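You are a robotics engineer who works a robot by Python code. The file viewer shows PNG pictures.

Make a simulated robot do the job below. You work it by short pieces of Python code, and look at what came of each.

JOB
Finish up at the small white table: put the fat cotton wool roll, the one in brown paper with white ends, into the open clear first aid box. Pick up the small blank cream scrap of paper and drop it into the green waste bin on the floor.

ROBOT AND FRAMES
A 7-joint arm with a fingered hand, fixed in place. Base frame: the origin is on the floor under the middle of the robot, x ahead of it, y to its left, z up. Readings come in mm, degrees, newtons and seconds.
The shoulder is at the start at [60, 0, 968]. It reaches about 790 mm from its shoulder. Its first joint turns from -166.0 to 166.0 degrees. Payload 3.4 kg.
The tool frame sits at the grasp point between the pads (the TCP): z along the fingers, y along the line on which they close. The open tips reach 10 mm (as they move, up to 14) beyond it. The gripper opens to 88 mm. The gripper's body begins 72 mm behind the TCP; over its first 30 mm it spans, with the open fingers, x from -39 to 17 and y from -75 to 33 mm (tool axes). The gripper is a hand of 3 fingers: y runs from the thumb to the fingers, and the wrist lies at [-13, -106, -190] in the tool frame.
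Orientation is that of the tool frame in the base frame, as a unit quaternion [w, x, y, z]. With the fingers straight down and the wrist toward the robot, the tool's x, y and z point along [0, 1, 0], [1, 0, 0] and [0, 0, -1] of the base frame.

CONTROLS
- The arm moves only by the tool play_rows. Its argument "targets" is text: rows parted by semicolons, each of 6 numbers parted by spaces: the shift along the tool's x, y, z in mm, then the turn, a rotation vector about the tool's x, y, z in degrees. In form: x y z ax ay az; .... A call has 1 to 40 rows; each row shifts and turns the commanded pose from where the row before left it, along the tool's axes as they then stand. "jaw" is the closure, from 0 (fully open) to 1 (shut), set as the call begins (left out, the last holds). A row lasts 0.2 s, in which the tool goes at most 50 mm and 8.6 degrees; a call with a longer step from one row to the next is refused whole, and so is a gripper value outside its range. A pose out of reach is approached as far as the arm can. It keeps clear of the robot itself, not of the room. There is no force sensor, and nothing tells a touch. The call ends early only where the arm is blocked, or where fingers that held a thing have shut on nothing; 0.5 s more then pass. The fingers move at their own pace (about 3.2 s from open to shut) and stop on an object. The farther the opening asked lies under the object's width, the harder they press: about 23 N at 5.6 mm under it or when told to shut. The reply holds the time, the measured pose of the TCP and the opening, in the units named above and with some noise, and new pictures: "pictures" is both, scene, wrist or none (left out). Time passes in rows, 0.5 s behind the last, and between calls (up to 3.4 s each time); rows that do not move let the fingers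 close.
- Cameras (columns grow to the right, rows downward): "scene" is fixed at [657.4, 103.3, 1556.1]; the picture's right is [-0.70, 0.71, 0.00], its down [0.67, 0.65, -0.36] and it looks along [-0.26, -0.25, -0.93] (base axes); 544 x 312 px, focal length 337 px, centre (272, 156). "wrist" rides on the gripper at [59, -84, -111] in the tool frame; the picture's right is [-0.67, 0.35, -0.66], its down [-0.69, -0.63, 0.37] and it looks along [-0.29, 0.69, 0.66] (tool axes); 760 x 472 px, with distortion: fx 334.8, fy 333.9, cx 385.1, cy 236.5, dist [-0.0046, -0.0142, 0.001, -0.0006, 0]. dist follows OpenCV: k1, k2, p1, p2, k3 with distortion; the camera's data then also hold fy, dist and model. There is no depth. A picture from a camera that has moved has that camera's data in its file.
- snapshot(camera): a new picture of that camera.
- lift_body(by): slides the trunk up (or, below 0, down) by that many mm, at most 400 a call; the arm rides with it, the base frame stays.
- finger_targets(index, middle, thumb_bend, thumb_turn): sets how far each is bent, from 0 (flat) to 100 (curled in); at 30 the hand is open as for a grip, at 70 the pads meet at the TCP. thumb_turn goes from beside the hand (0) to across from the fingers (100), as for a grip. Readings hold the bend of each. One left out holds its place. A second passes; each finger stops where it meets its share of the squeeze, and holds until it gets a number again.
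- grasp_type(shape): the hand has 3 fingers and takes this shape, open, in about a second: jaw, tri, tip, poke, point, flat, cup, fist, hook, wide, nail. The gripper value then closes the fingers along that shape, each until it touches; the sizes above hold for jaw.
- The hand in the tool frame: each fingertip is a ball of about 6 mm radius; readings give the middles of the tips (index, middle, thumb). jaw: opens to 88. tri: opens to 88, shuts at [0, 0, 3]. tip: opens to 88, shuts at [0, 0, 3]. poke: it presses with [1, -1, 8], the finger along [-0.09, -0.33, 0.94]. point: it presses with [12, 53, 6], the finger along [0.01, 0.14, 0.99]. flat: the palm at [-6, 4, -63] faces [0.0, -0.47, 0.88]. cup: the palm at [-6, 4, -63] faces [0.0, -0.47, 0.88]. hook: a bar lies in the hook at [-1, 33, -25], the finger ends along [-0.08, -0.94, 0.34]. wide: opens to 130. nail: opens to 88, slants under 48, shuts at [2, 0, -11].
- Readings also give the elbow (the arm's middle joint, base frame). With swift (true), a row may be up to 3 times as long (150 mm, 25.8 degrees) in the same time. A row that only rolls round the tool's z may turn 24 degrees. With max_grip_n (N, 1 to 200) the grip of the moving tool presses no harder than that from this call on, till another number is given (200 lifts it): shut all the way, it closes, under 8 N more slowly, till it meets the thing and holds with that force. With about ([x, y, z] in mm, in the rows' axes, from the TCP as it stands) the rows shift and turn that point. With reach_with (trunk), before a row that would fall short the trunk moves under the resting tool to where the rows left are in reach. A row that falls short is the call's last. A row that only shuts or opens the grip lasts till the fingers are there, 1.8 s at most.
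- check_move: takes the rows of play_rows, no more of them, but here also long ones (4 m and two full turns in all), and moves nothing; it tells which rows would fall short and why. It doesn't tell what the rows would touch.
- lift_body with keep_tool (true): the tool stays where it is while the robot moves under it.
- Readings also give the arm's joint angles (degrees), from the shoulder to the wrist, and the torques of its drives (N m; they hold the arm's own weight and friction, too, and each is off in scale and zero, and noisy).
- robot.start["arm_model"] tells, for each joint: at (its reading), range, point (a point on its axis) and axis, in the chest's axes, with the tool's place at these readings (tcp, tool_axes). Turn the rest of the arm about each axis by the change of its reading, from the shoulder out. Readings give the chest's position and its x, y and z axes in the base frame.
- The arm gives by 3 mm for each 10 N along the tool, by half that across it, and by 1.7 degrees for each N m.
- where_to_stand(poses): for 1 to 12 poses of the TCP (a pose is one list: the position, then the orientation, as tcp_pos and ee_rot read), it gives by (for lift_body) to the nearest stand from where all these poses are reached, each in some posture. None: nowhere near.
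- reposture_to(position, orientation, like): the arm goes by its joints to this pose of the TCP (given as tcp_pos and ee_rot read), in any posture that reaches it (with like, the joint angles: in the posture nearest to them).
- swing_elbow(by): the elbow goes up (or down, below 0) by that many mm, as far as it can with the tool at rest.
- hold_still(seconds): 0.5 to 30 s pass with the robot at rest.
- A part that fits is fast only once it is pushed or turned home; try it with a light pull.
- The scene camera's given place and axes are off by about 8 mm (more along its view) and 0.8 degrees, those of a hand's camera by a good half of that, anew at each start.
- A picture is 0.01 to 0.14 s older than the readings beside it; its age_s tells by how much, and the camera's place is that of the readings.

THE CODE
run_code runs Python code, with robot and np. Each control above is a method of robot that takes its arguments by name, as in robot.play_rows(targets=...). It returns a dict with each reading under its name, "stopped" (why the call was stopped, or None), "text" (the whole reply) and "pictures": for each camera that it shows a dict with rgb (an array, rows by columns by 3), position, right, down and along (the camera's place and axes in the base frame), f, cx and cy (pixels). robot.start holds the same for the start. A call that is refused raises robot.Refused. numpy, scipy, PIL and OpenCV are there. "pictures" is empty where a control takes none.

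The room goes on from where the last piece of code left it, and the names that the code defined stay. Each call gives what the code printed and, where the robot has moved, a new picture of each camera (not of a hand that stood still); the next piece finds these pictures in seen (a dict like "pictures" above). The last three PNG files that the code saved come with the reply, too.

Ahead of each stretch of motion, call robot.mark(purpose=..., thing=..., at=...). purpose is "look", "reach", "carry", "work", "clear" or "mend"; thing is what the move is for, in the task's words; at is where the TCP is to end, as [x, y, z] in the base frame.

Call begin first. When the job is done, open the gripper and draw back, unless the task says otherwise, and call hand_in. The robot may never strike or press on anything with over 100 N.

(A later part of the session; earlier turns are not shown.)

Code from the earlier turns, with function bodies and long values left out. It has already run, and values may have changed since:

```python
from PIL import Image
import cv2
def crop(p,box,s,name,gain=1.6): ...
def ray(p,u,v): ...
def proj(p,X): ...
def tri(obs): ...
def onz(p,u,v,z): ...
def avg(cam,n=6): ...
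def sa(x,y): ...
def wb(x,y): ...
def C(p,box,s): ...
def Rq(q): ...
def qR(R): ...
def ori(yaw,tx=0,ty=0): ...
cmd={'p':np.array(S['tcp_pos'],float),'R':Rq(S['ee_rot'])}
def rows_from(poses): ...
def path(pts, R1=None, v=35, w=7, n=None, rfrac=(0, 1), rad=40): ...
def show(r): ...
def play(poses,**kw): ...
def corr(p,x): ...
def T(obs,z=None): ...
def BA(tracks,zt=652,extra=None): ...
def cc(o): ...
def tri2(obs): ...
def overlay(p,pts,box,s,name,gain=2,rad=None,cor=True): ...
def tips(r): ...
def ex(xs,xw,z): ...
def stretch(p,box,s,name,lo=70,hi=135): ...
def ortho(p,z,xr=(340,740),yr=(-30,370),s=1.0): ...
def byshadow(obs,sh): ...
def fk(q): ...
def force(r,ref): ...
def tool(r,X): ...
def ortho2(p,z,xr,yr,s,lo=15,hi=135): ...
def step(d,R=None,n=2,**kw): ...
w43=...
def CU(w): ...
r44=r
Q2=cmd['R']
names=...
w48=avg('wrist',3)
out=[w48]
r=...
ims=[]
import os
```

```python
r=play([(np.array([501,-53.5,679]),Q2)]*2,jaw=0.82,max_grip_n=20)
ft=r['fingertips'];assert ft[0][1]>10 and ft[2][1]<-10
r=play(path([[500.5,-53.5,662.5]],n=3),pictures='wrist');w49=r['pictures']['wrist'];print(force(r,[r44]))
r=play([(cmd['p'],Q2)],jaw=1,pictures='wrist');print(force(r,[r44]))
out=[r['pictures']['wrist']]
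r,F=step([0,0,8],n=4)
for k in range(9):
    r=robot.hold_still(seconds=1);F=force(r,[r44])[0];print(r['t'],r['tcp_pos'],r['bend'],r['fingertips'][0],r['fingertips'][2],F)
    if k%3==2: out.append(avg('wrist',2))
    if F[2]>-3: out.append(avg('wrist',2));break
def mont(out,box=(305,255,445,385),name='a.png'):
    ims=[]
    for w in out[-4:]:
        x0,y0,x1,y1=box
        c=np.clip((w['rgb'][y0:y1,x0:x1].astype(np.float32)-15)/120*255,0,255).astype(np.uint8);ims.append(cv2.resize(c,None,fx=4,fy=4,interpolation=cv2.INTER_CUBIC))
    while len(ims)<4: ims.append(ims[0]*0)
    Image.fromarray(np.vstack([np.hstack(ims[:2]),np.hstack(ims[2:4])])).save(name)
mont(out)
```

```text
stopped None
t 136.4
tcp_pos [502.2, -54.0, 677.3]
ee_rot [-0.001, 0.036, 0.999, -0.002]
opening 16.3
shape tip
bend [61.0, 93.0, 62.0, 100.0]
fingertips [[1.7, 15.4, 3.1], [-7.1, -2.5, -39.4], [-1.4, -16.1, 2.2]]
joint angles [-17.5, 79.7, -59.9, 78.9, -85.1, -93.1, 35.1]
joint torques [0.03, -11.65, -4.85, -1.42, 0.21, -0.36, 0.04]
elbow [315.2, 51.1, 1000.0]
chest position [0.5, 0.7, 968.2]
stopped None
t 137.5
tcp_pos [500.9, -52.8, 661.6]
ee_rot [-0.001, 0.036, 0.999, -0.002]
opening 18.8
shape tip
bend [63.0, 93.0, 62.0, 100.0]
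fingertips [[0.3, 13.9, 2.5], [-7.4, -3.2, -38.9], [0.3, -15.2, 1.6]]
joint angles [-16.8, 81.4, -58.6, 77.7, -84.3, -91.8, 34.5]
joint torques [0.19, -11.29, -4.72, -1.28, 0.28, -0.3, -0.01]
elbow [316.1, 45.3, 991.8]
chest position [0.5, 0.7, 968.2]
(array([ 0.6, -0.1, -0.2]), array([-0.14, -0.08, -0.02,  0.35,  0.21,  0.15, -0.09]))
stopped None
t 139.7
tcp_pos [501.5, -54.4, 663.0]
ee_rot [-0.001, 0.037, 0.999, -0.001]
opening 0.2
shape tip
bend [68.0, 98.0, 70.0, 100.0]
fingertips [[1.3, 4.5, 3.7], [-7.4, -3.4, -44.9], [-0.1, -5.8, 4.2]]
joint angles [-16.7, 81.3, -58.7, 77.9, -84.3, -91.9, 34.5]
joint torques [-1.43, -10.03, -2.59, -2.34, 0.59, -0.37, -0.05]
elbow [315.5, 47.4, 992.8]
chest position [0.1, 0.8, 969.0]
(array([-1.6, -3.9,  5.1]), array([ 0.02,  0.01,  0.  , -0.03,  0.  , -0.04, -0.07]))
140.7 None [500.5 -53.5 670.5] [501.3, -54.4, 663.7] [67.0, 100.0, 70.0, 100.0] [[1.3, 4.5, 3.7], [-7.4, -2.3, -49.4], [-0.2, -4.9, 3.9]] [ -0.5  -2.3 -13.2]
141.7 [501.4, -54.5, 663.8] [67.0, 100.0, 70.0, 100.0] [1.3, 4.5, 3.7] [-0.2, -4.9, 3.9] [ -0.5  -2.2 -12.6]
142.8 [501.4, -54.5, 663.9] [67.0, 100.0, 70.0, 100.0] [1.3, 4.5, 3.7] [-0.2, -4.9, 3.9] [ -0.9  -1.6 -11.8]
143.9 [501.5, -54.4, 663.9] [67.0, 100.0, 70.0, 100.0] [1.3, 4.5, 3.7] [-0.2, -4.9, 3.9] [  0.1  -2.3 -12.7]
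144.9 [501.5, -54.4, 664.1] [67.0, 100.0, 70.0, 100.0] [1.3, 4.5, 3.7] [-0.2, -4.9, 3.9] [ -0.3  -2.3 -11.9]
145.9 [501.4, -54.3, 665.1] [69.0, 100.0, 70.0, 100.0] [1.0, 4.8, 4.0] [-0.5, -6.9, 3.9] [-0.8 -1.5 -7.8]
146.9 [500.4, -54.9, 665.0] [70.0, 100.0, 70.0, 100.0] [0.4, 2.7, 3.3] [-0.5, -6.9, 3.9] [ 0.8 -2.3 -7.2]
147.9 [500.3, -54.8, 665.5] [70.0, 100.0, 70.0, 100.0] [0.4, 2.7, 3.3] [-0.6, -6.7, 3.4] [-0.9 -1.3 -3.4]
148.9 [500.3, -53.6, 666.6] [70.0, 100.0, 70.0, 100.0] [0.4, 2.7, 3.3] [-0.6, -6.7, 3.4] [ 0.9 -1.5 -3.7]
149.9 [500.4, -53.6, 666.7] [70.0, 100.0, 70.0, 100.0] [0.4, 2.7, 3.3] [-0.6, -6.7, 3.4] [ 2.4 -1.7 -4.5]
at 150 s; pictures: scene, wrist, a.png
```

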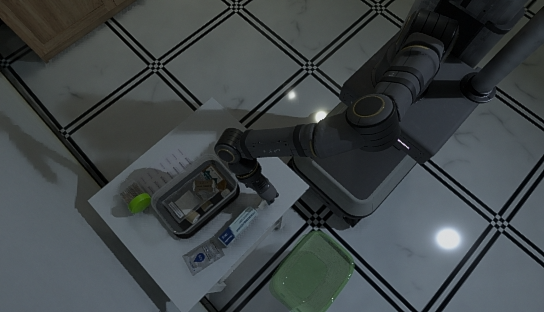

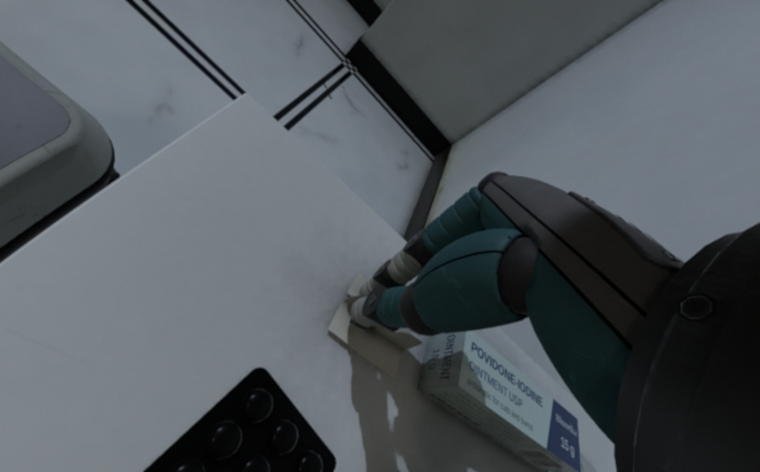

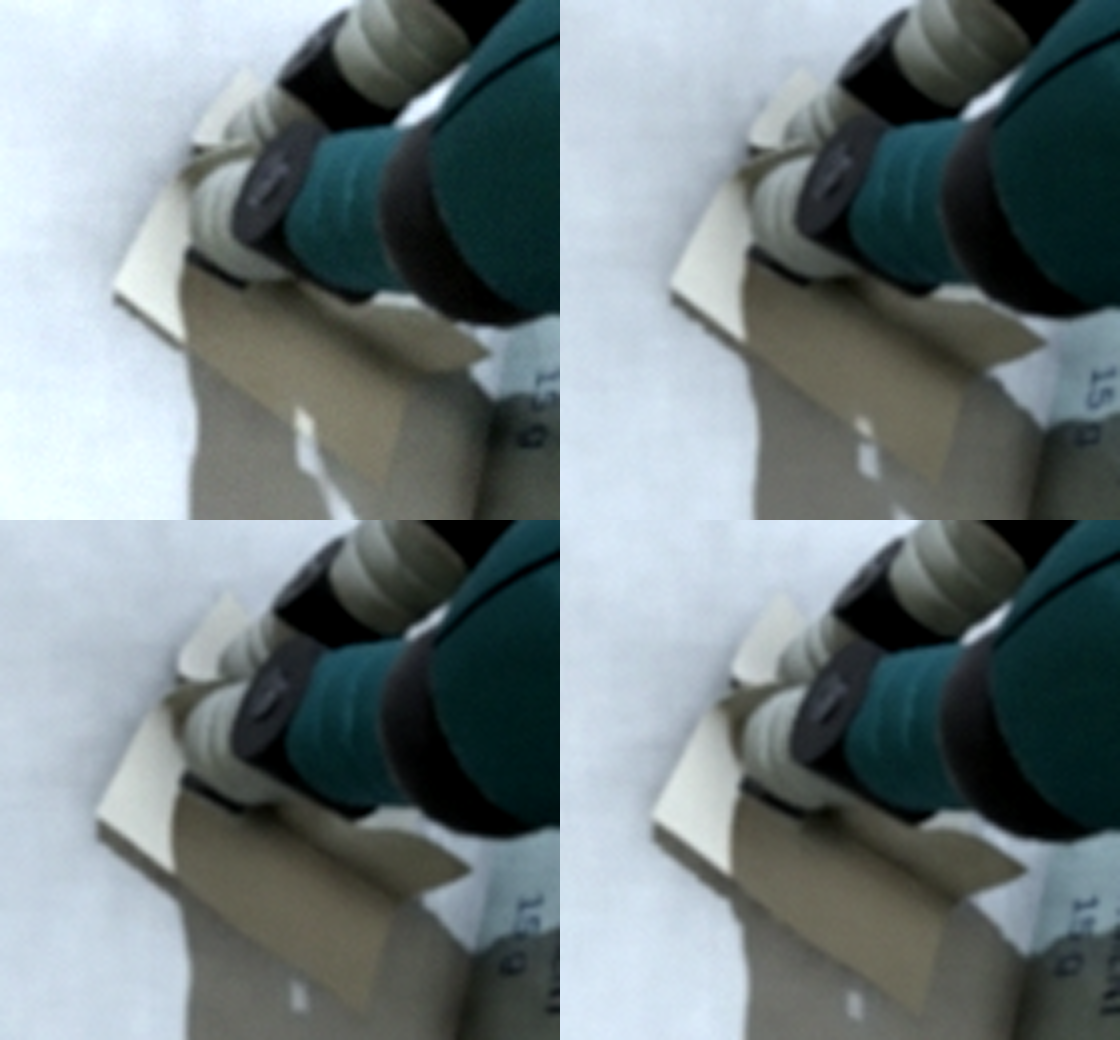

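```python
out=[];t0=r['t'];k=0
while r['t']<t0+22:
    dz=float(np.clip((11+F[2])/2.2,0,4))
    if dz>0.8: r,F=step([0,0,dz],n=2)
    else:
        r=robot.hold_still(seconds=1);F=force(r,[r44])[0];print(r['t'],'hold',r['tcp_pos'],r['bend'],r['fingertips'][0],r['fingertips'][2],F)
    k+=1
    if k%6==0: out.append(avg('wrist',2))
    if r['stopped'] or r['tcp_pos'][2]>684: break
out.append(avg('wrist',2));mont(out)
```

```text
150.4 None [500.5 -53.5 673.5] [500.3, -53.8, 667.7] [69.0, 100.0, 70.0, 100.0] [[0.4, 2.7, 3.3], [-7.4, -2.3, -49.4], [-1.1, -5.7, 3.8]] [ 0.8  1.3 -9.8]
151.5 hold [500.7, -54.7, 667.3] [68.0, 100.0, 70.0, 100.0] [0.7, 3.9, 3.4] [-1.1, -5.7, 3.8] [  1.4  -1.  -15.4]
152.5 hold [501.0, -56.3, 669.8] [68.0, 100.0, 70.0, 100.0] [0.7, 3.9, 3.4] [-0.8, -4.8, 4.7] [  1.1  -1.3 -10.3]
153.5 hold [501.0, -56.2, 669.7] [68.0, 100.0, 70.0, 100.0] [0.7, 3.9, 3.4] [0.1, -5.5, 3.9] [  1.9  -0.9 -10.7]
154.5 hold [501.1, -56.2, 669.8] [68.0, 100.0, 70.0, 100.0] [0.7, 3.9, 3.4] [0.1, -5.5, 3.9] [  1.7  -2.  -10.8]
155.6 hold [502.4, -53.8, 670.4] [69.0, 100.0, 70.0, 100.0] [1.4, 3.5, 3.7] [0.3, -5.3, 3.2] [-1.7 -0.8 -5.4]
156.3 None [500.5 -53.5 676. ] [499.6, -55.7, 673.1] [71.0, 100.0, 70.0, 100.0] [[1.8, -0.3, 2.1], [-7.4, -2.3, -49.4], [-2.6, -5.4, 4.1]] [  1.8  -3.7 -12. ]
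157.3 hold [500.0, -55.5, 672.8] [71.0, 100.0, 70.0, 100.0] [1.8, -0.3, 2.1] [-3.4, -5.1, 2.4] [-0.5 -5.6 -9.2]
157.8 None [500.5 -53.5 676.8] [500.0, -55.5, 672.9] [71.0, 100.0, 70.0, 100.0] [[1.8, -0.3, 2.1], [-7.4, -2.3, -49.4], [-3.4, -5.1, 2.4]] [ 0.4 -5.  -9.9]
158.8 hold [500.1, -55.4, 673.0] [71.0, 100.0, 70.0, 100.0] [2.0, -0.8, 1.5] [-3.4, -5.1, 2.4] [  2.5  -5.7 -11.4]
159.9 hold [500.1, -55.3, 673.0] [72.0, 100.0, 70.0, 100.0] [2.0, -0.8, 1.5] [-4.1, -5.0, 2.7] [ 1.  -5.6 -9.3]
160.9 hold [500.1, -55.5, 673.4] [71.0, 100.0, 70.0, 100.0] [2.6, 0.2, 2.2] [-3.3, -4.2, 2.9] [  1.9  -5.5 -11.8]
162.0 hold [502.0, -52.8, 675.2] [73.0, 100.0, 70.0, 100.0] [2.4, -6.1, 0.9] [-5.9, 2.0, 1.4] [ 1.1  0.2 -2.2]
163.1 None [500.5 -53.5 680.8] [503.0, -55.2, 680.4] [72.0, 98.0, 70.0, 100.0] [[2.7, -4.1, 1.8], [-7.1, -2.2, -46.5], [-6.1, 0.7, 0.1]] [-0.  -0.2 -0.8]
164.2 None [500.5 -53.5 684.8] [502.0, -53.5, 686.3] [72.0, 93.0, 72.0, 100.0] [[4.2, -1.6, 1.7], [-6.5, -2.7, -40.3], [-4.7, -0.2, 0.3]] [ 0.1 -0.3 -0.4]
at 164 s; pictures: scene, wrist, a.png
```

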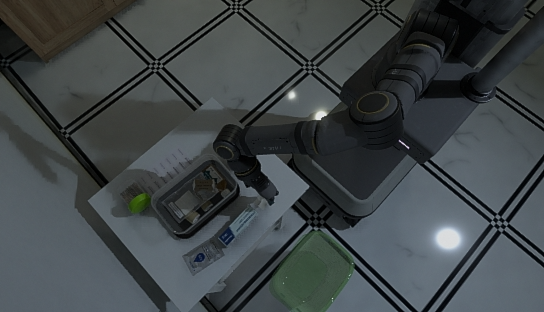

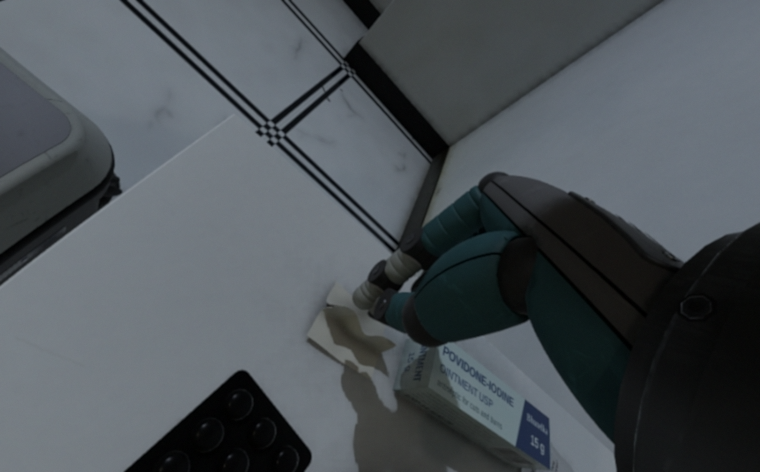

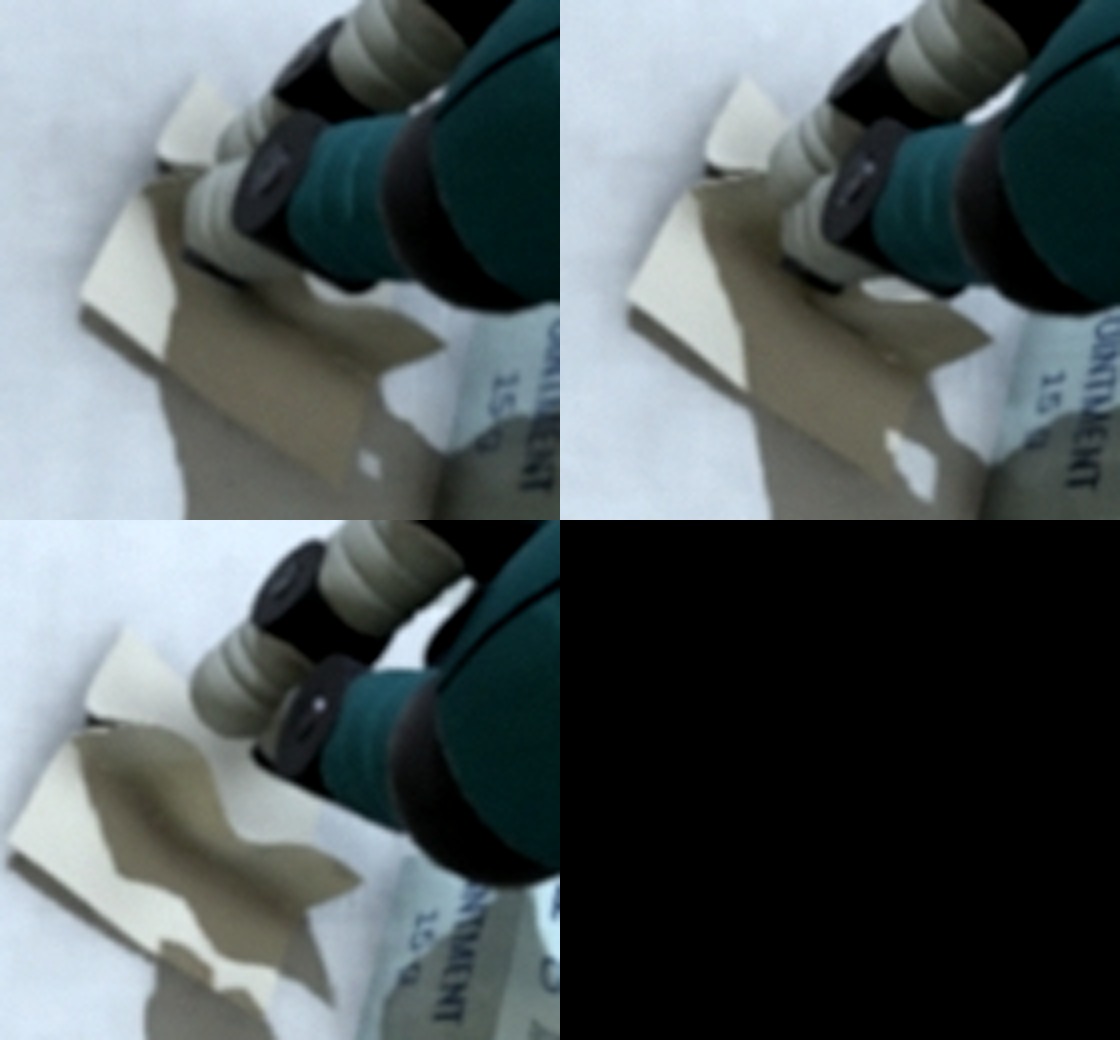

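```python
w50=avg('wrist',8);r50=r
box=(290,265,410,395)
old={'ncn':(496.9,-35.3,655),'ncf':(535.5,-40.4,654.9),'fcn':(492.8,-70,653.9),'fcf':(536.4,-69,655.1),'af':(534.1,-56,670.7),'an':(492.9,-53.3,669),'nc':(492.8,-49.2,655.7),'fc':(493.8,-55.7,654.8),'fcf2':(534.9,-57.2,657.2),'peak':(514.7,-60.4,666.5),'carton':(552.7,-37.6,651.9)}
overlay(w50,[np.array(v) for v in old.values()],box,9,'a.png',2.1)
overlay(w43,[np.array(v) for v in old.values()],(280,240,400,370),9,'b.png',2.1)
s50=avg('scene',10);crop(s50,(235,175,295,225),14,'c.png',1.7)
```

```text
at 164 s; pictures: a.png, b.png, c.png
```

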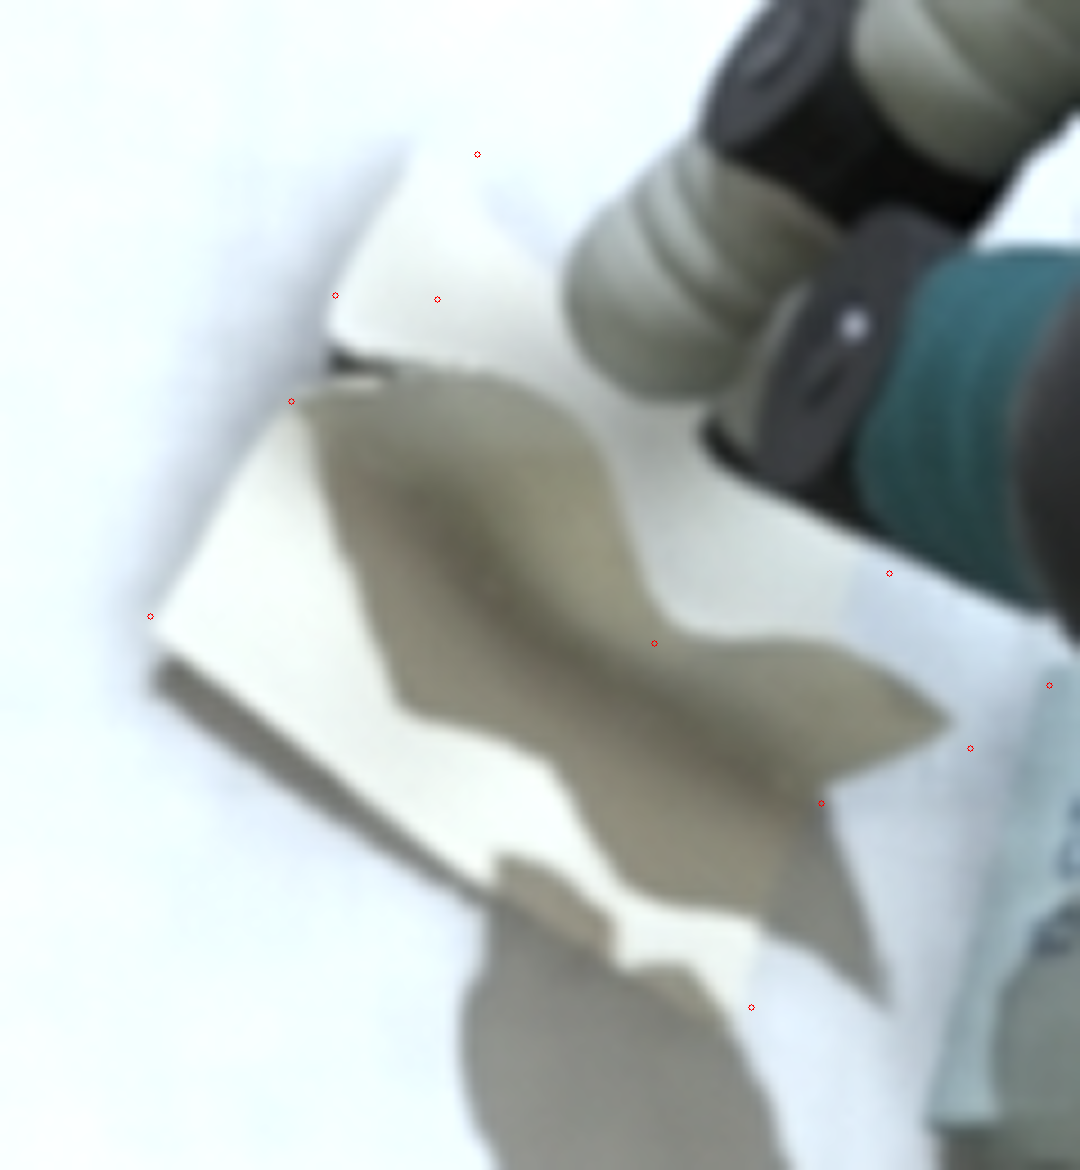

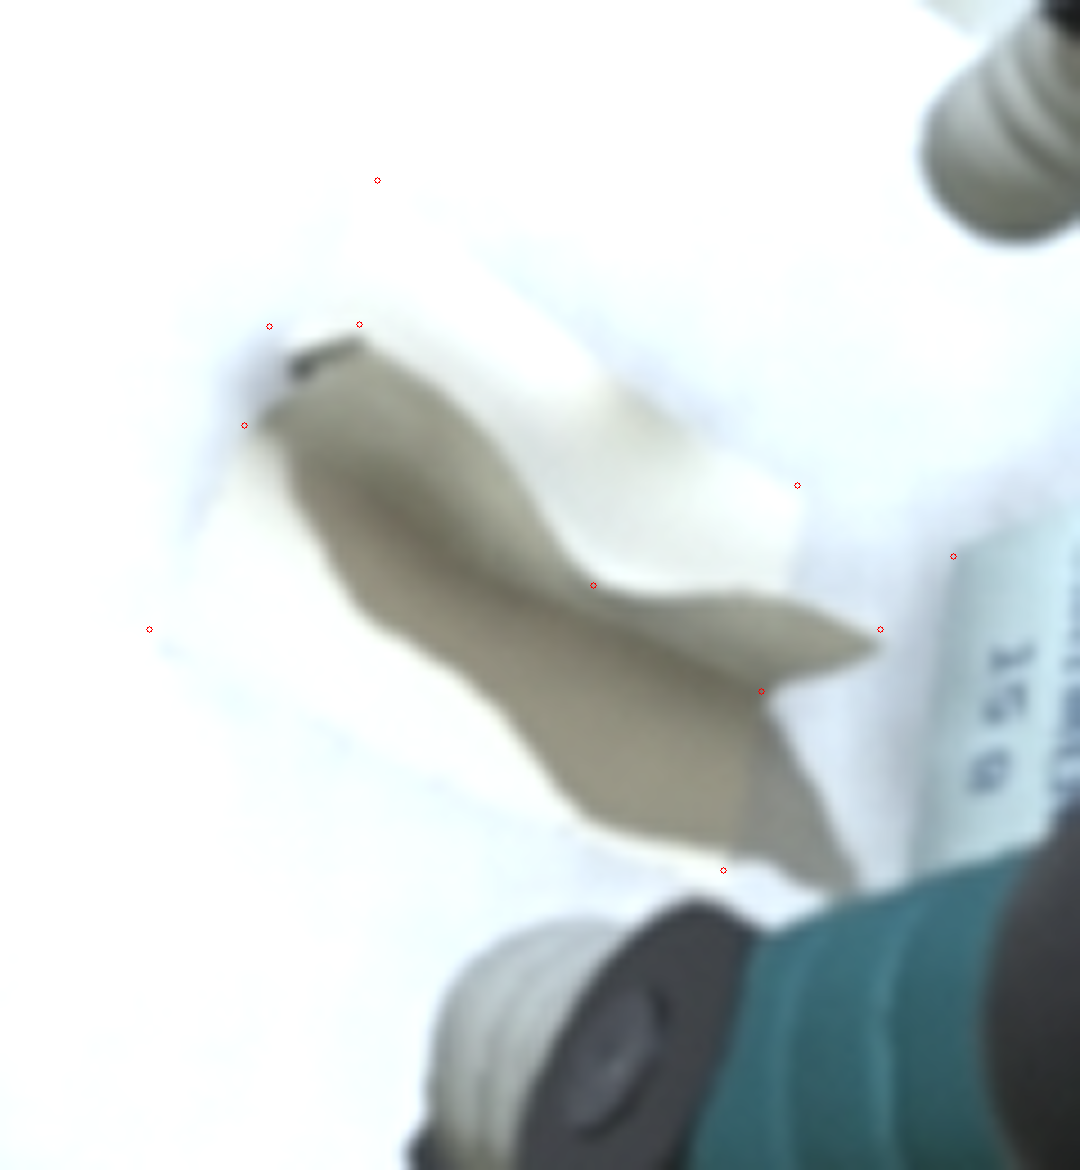

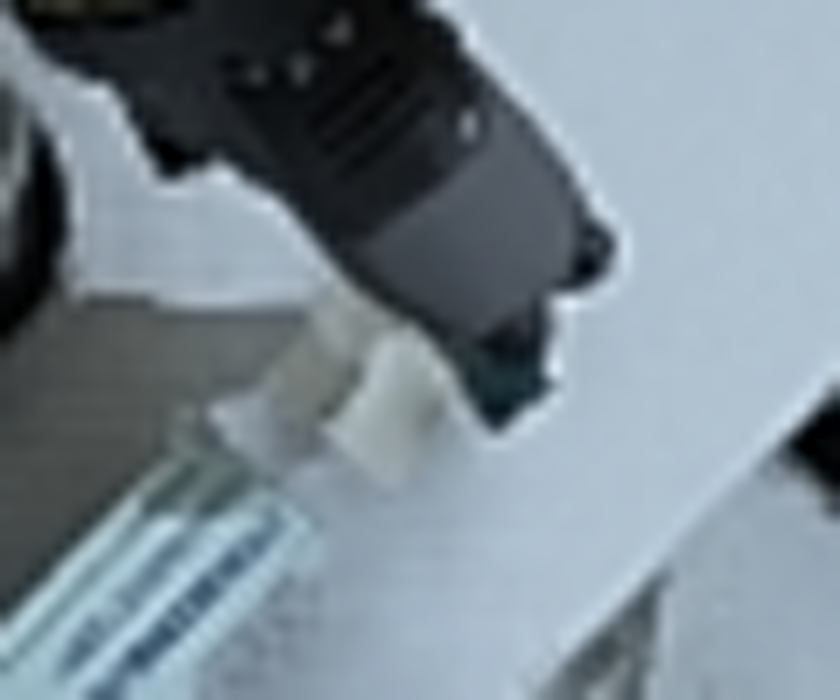

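```python
robot.mark(purpose='mend',thing='blank cream scrap of paper',at=[503,-53,725])
r=play([(np.array([502,-53.5,682]),Q2)]*2,jaw=0.82,max_grip_n=12)
ft=r['fingertips'];assert ft[0][1]>10 and ft[2][1]<-10
r=play(path([[502,-53.5,664.5]],n=3),pictures='wrist');out=[r['pictures']['wrist']];print(force(r,[r44]))
p=cmd['p'].copy()
r=play([(p,Q2)]*4+[(p+[0,0,45],Q2),(p+[0,0,60],Q2)],jaw=1,pictures='wrist');print(force(r,[r44]))
w51=avg('wrist',3)
stretch(w51,(265,235,445,395),6,'a.png',15,135)
```

```text
stopped None
t 165.2
tcp_pos [502.9, -53.9, 680.7]
ee_rot [-0.002, 0.037, 0.999, -0.001]
opening 16.3
shape tip
bend [61.0, 93.0, 61.0, 100.0]
fingertips [[2.3, 14.7, 4.1], [-6.5, -2.7, -40.3], [-2.2, -14.3, 1.8]]
joint angles [-17.3, 79.0, -59.7, 78.8, -85.8, -93.1, 35.3]
joint torques [0.05, -11.78, -4.79, -1.47, 0.23, -0.37, 0.05]
elbow [316.2, 48.4, 1002.5]
chest position [0.2, 0.6, 968.6]
stopped None
t 166.5
tcp_pos [503.5, -54.4, 664.2]
ee_rot [-0.001, 0.036, 0.999, -0.001]
opening 15.5
shape tip
bend [62.0, 93.0, 62.0, 100.0]
fingertips [[-0.1, 14.5, 4.0], [-6.5, -2.7, -40.3], [0.9, -13.6, 2.3]]
joint angles [-17.0, 82.1, -59.7, 77.4, -83.4, -92.6, 34.8]
joint torques [0.56, -11.11, -4.67, -1.51, 0.2, -0.34, 0.07]
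elbow [317.9, 47.4, 987.4]
chest position [-0.8, 0.4, 969.9]
(array([0.3, 0.2, 0.3]), array([ 0.09, -0.04,  0.09,  0.09,  0.14, -0.02,  0.01]))
stopped None
t 169.8
tcp_pos [503.4, -54.9, 724.5]
ee_rot [-0.002, 0.035, 0.999, -0.001]
opening 0.0
shape tip
bend [71.0, 100.0, 32.0, 100.0]
fingertips [[3.1, -0.8, 3.4], [-7.9, -0.7, -48.9], [-5.0, -3.2, 2.6]]
joint angles [-19.3, 74.8, -63.5, 81.1, -87.8, -96.7, 36.8]
joint torques [0.5, -11.22, -5.09, -1.9, 0.23, -0.42, 0.09]
elbow [309.8, 55.2, 1021.9]
chest position [-0.8, 0.4, 969.9]
(array([-0.3,  0.4, -0.1]), array([-0.03,  0.15, -0.15, -0.14,  0.06, -0.16,  0.04]))
at 170 s; pictures: scene, wrist, a.png
```

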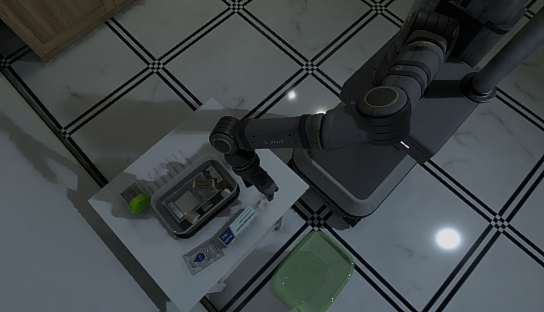

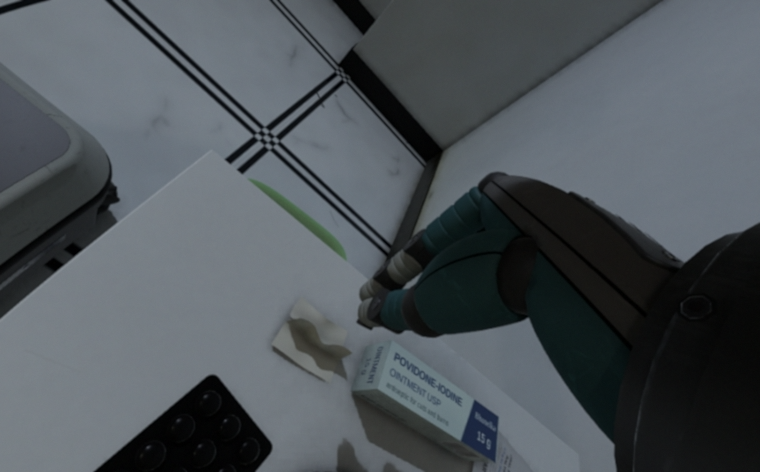

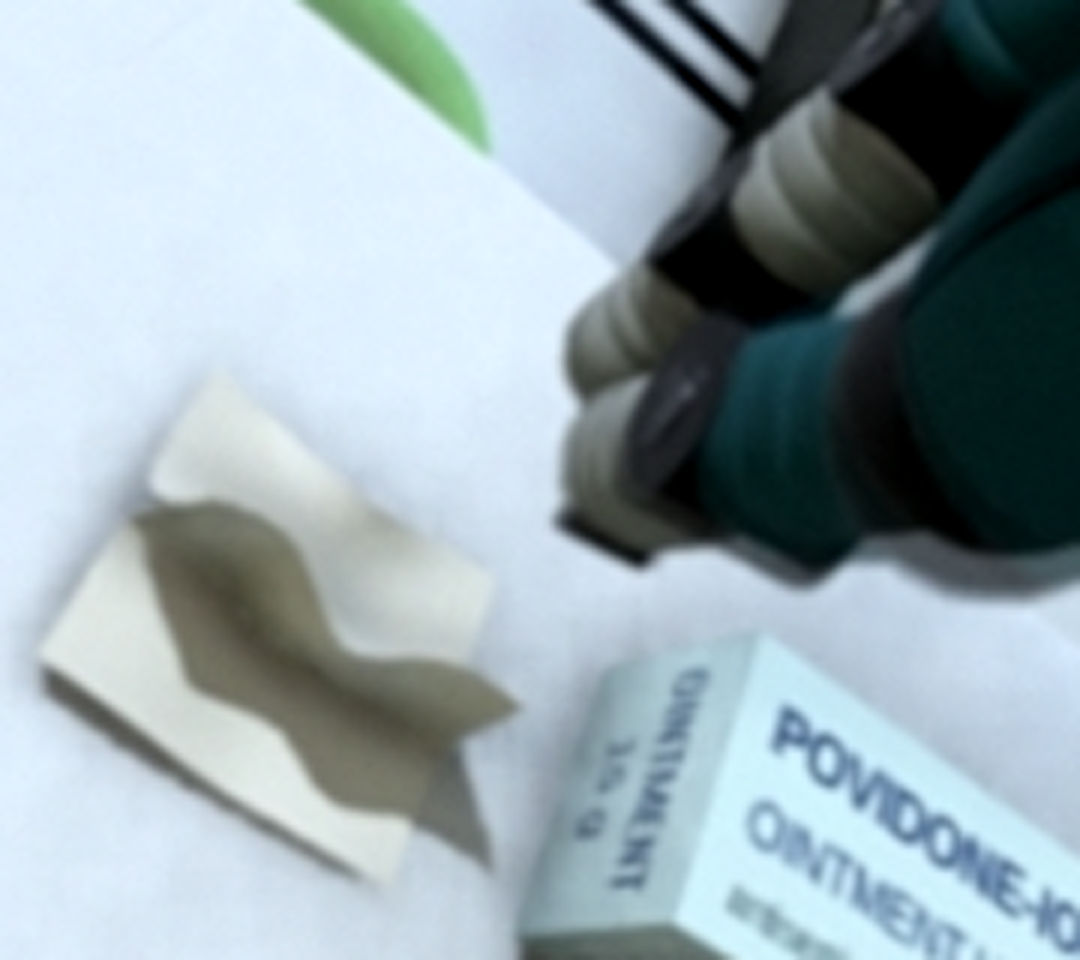

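```python
robot.mark(purpose='mend',thing='blank cream scrap of paper',at=[526,-57.5,680])
r=play(path([[526,-57.5,700],[526,-57.5,683]],n=5,rad=12),jaw=0.82,max_grip_n=20)
ft=r['fingertips'];assert ft[0][1]>10 and ft[2][1]<-10
r=play(path([[526,-57.5,663]],n=3),pictures='wrist');out=[r['pictures']['wrist']];r26=r
r=play([(cmd['p'],Q2)],jaw=1,pictures='wrist');print(force(r,[r26]));out.append(r['pictures']['wrist'])
r,F=step([0,0,10],n=4)
for k in range(6):
    r=robot.hold_still(seconds=1);F=force(r,[r26])[0];print(r['t'],r['tcp_pos'],r['bend'],r['fingertips'][0],r['fingertips'][2],F)
    if k%3==2: out.append(avg('wrist',2))
    if F[2]>-3: out.append(avg('wrist',2));break
mont(out,(275,225,415,355))
```

```text
stopped None
t 171.7
tcp_pos [527.5, -57.3, 684.1]
ee_rot [-0.001, 0.036, 0.999, -0.001]
opening 15.4
shape tip
bend [62.0, 93.0, 62.0, 100.0]
fingertips [[0.1, 13.7, 4.0], [-7.0, -3.0, -40.6], [-0.1, -15.1, 1.9]]
joint angles [-13.4, 81.4, -59.6, 69.2, -85.2, -93.2, 40.3]
joint torques [0.09, -11.95, -4.36, -1.53, 0.29, -0.26, 0.0]
elbow [320.6, 32.1, 990.6]
chest position [-0.7, 0.3, 969.9]
stopped None
t 172.7
tcp_pos [525.6, -57.7, 663.1]
ee_rot [-0.002, 0.037, 0.999, -0.001]
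opening 15.4
shape tip
bend [62.0, 93.0, 62.0, 100.0]
fingertips [[0.1, 13.7, 4.0], [-7.0, -3.0, -40.6], [-0.1, -15.1, 1.9]]
joint angles [-12.4, 83.6, -58.2, 67.7, -84.4, -91.6, 39.7]
joint torques [-0.14, -11.85, -4.2, -1.69, 0.29, -0.29, 0.03]
elbow [318.7, 25.9, 979.9]
chest position [-0.8, 0.3, 969.9]
stopped None
t 173.9
tcp_pos [525.3, -57.6, 664.4]
ee_rot [-0.001, 0.037, 0.999, -0.001]
opening 0.0
shape tip
bend [65.0, 93.0, 70.0, 100.0]
fingertips [[1.0, 7.5, 4.1], [-8.5, -2.8, -40.0], [0.4, -5.1, 2.7]]
joint angles [-12.5, 83.5, -58.3, 67.8, -84.4, -91.6, 39.7]
joint torques [0.25, -11.85, -4.49, -1.2, 0.06, -0.2, -0.01]
elbow [318.7, 25.9, 979.9]
chest position [-0.9, 0.4, 969.9]
(array([ 0.9,  0.9, -0.5]), array([-0.07, -0.08,  0.04,  0.18, -0.01,  0.12, -0.06]))
175.2 None [526.  -57.5 673. ] [525.9, -58.3, 665.3] [65.0, 100.0, 70.0, 100.0] [[1.4, 6.0, 3.5], [-7.0, -3.1, -49.4], [0.4, -2.8, 3.5]] [ -1.8  -0.2 -19.4]
176.3 [527.3, -59.0, 665.5] [65.0, 100.0, 70.0, 100.0] [1.4, 6.0, 3.5] [0.4, -2.8, 3.5] [ -1.5  -0.9 -18. ]
177.3 [527.4, -59.0, 665.9] [64.0, 100.0, 70.0, 100.0] [1.4, 6.0, 3.5] [0.4, -2.8, 3.5] [ -0.9  -0.4 -17.3]
178.3 [526.9, -57.8, 667.2] [64.0, 100.0, 70.0, 100.0] [1.4, 6.0, 3.5] [0.4, -2.8, 3.5] [ -1.1  -0.7 -16.3]
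179.3 [526.9, -57.9, 667.4] [64.0, 100.0, 70.0, 100.0] [1.4, 6.0, 3.5] [0.4, -2.8, 3.5] [ -0.7  -1.2 -15.5]
180.3 [526.9, -57.8, 667.6] [64.0, 100.0, 70.0, 100.0] [1.4, 6.0, 3.5] [1.5, -2.8, 3.0] [ -0.9  -1.3 -14.5]
181.3 [526.6, -58.0, 667.9] [64.0, 100.0, 70.0, 100.0] [1.4, 6.0, 3.5] [1.5, -2.8, 3.0] [ -0.4  -1.9 -15.9]
at 181 s; pictures: scene, wrist, a.png
```

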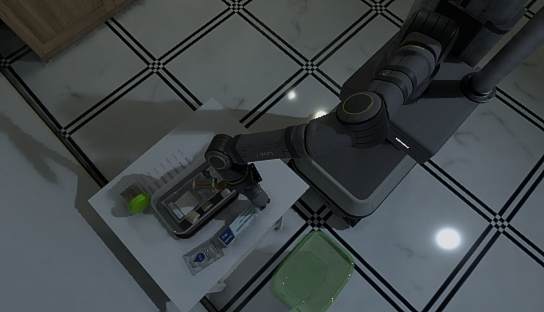

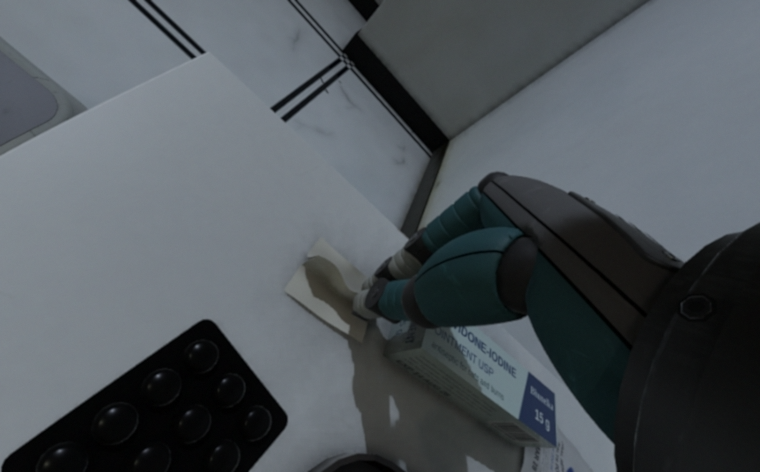

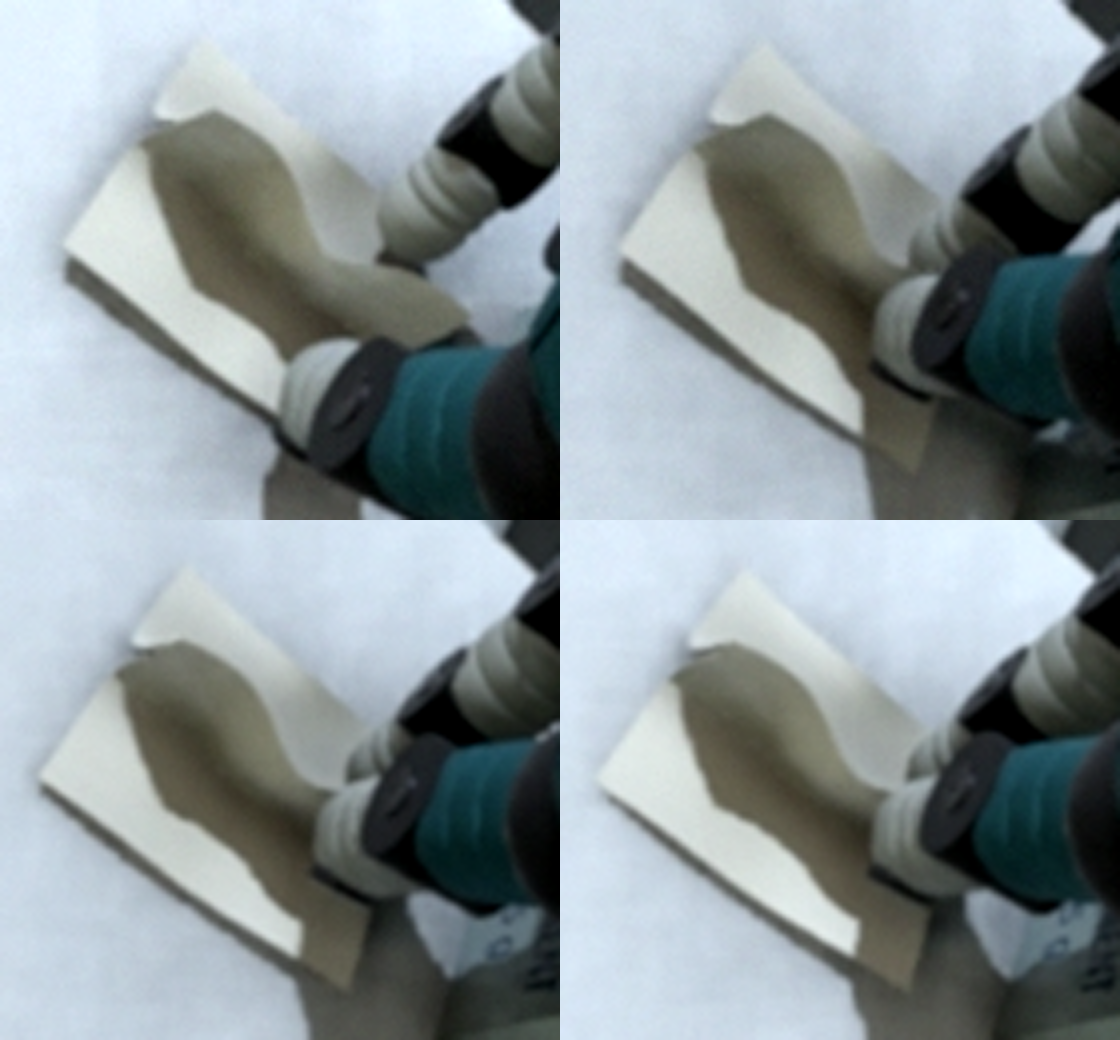

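```python
out=[];t0=r['t'];k=0
while r['t']<t0+14:
    dz=float(np.clip((21+F[2])/2.2,0,3))
    if dz>0.9: r,F=step([0,0,dz],n=2)
    else:
        r=robot.hold_still(seconds=1);F=force(r,[r26])[0];print(r['t'],'hold',r['tcp_pos'],r['bend'],r['fingertips'][0],r['fingertips'][2],F)
    k+=1
    if k%4==0: out.append(avg('wrist',2))
    if r['stopped'] or F[2]>-3: break
out.append(avg('wrist',2));mont(out,(265,225,405,355))
```

```text
181.8 None [526.  -57.5 675.3] [526.6, -58.1, 668.1] [64.0, 100.0, 70.0, 100.0] [[0.5, 7.0, 4.6], [-7.2, -2.1, -48.6], [1.2, -3.8, 2.4]] [ -2.1  -2.  -18.1]
182.6 None [526.  -57.5 676.6] [526.1, -58.3, 672.0] [65.0, 100.0, 70.0, 100.0] [[0.9, 6.1, 4.4], [-7.2, -2.1, -48.6], [-0.1, -4.4, 4.7]] [ -1.2   0.1 -18.5]
184.3 None [526.  -57.5 677.8] [524.2, -56.9, 677.1] [73.0, 94.0, 70.0, 100.0] [[3.0, -4.6, 0.0], [-8.5, -3.3, -41.1], [-6.5, 2.2, -0.2]] [-0.3  0.4 -1.5]
at 184 s; pictures: scene, wrist, a.png
```

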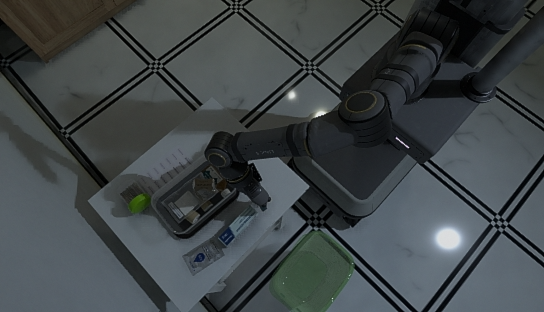

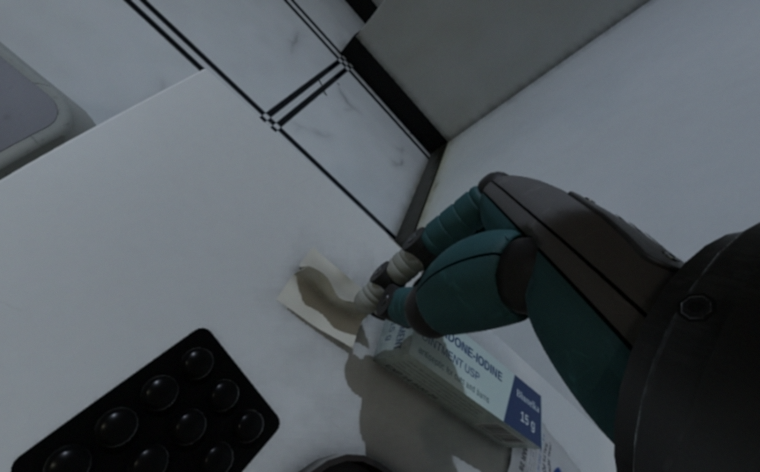

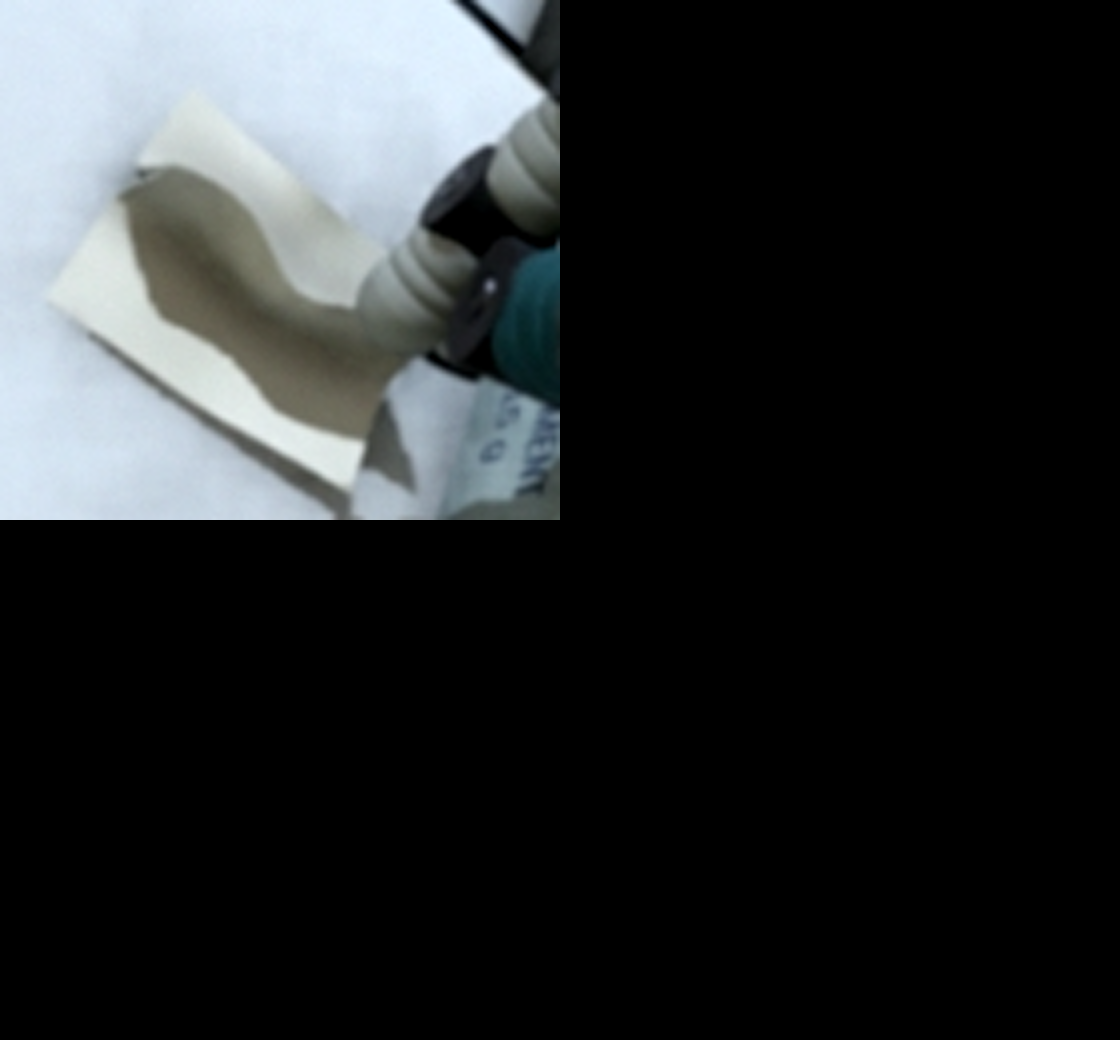

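```python
robot.mark(purpose='mend',thing='blank cream scrap of paper',at=[512,-56.5,668])
r=play(path([[520,-57,690],[512,-56,692]],n=3,rad=6),jaw=0.7,max_grip_n=23)
r=robot.grasp_type(shape='jaw');show(r)
w52=avg('wrist',6)
r=play([(np.array([512,-56,685]),Q2)]*10,jaw=0.8,pictures='wrist');w53=avg('wrist',6);r26=r
stretch(w52,(270,250,400,380),8,'a.png',15,140)
overlay(w53,[np.array(v) for v in old.values()],(280,245,410,375),8,'b.png',1.7)
```

```text
stopped None
t 185.5
tcp_pos [511.8, -55.7, 693.0]
ee_rot [-0.001, 0.036, 0.999, -0.001]
opening 27.4
shape tip
bend [57.0, 93.0, 57.0, 100.0]
fingertips [[0.9, 20.2, 4.7], [-8.0, -3.4, -39.2], [-1.4, -19.8, 1.5]]
joint angles [-16.8, 79.1, -61.3, 76.3, -85.4, -94.6, 37.3]
joint torques [0.2, -11.88, -4.83, -1.95, 0.16, -0.39, 0.09]
elbow [313.1, 45.1, 1001.6]
chest position [0.6, -0.1, 969.0]
stopped None
t 186.4
tcp_pos [511.9, -55.7, 693.0]
ee_rot [-0.001, 0.036, 0.999, -0.001]
opening 76.1
shape jaw
bend [32.0, 36.0, 36.0, 98.0]
fingertips [[4.0, 49.0, 1.1], [-9.1, 44.2, 2.6], [-0.3, -49.1, 1.4]]
joint angles [-16.8, 79.1, -61.3, 76.3, -85.4, -94.6, 37.4]
joint torques [-0.02, -11.81, -4.78, -1.82, 0.22, -0.37, 0.02]
elbow [313.1, 45.1, 1001.6]
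chest position [0.6, -0.1, 969.0]
stopped None
t 189.2
tcp_pos [511.1, -55.7, 686.5]
ee_rot [-0.001, 0.036, 0.999, -0.001]
opening 16.5
shape jaw
bend [62.0, 62.0, 63.0, 100.0]
fingertips [[5.0, 13.3, 3.3], [-9.5, 14.9, 3.2], [0.8, -15.4, 3.2]]
joint angles [-16.5, 79.9, -60.7, 75.8, -85.1, -94.0, 37.2]
joint torques [0.01, -11.95, -4.76, -1.58, 0.23, -0.36, 0.06]
elbow [317.2, 45.2, 997.8]
chest position [0.6, -0.1, 969.0]
at 189 s; pictures: scene, wrist, a.png, b.png
```

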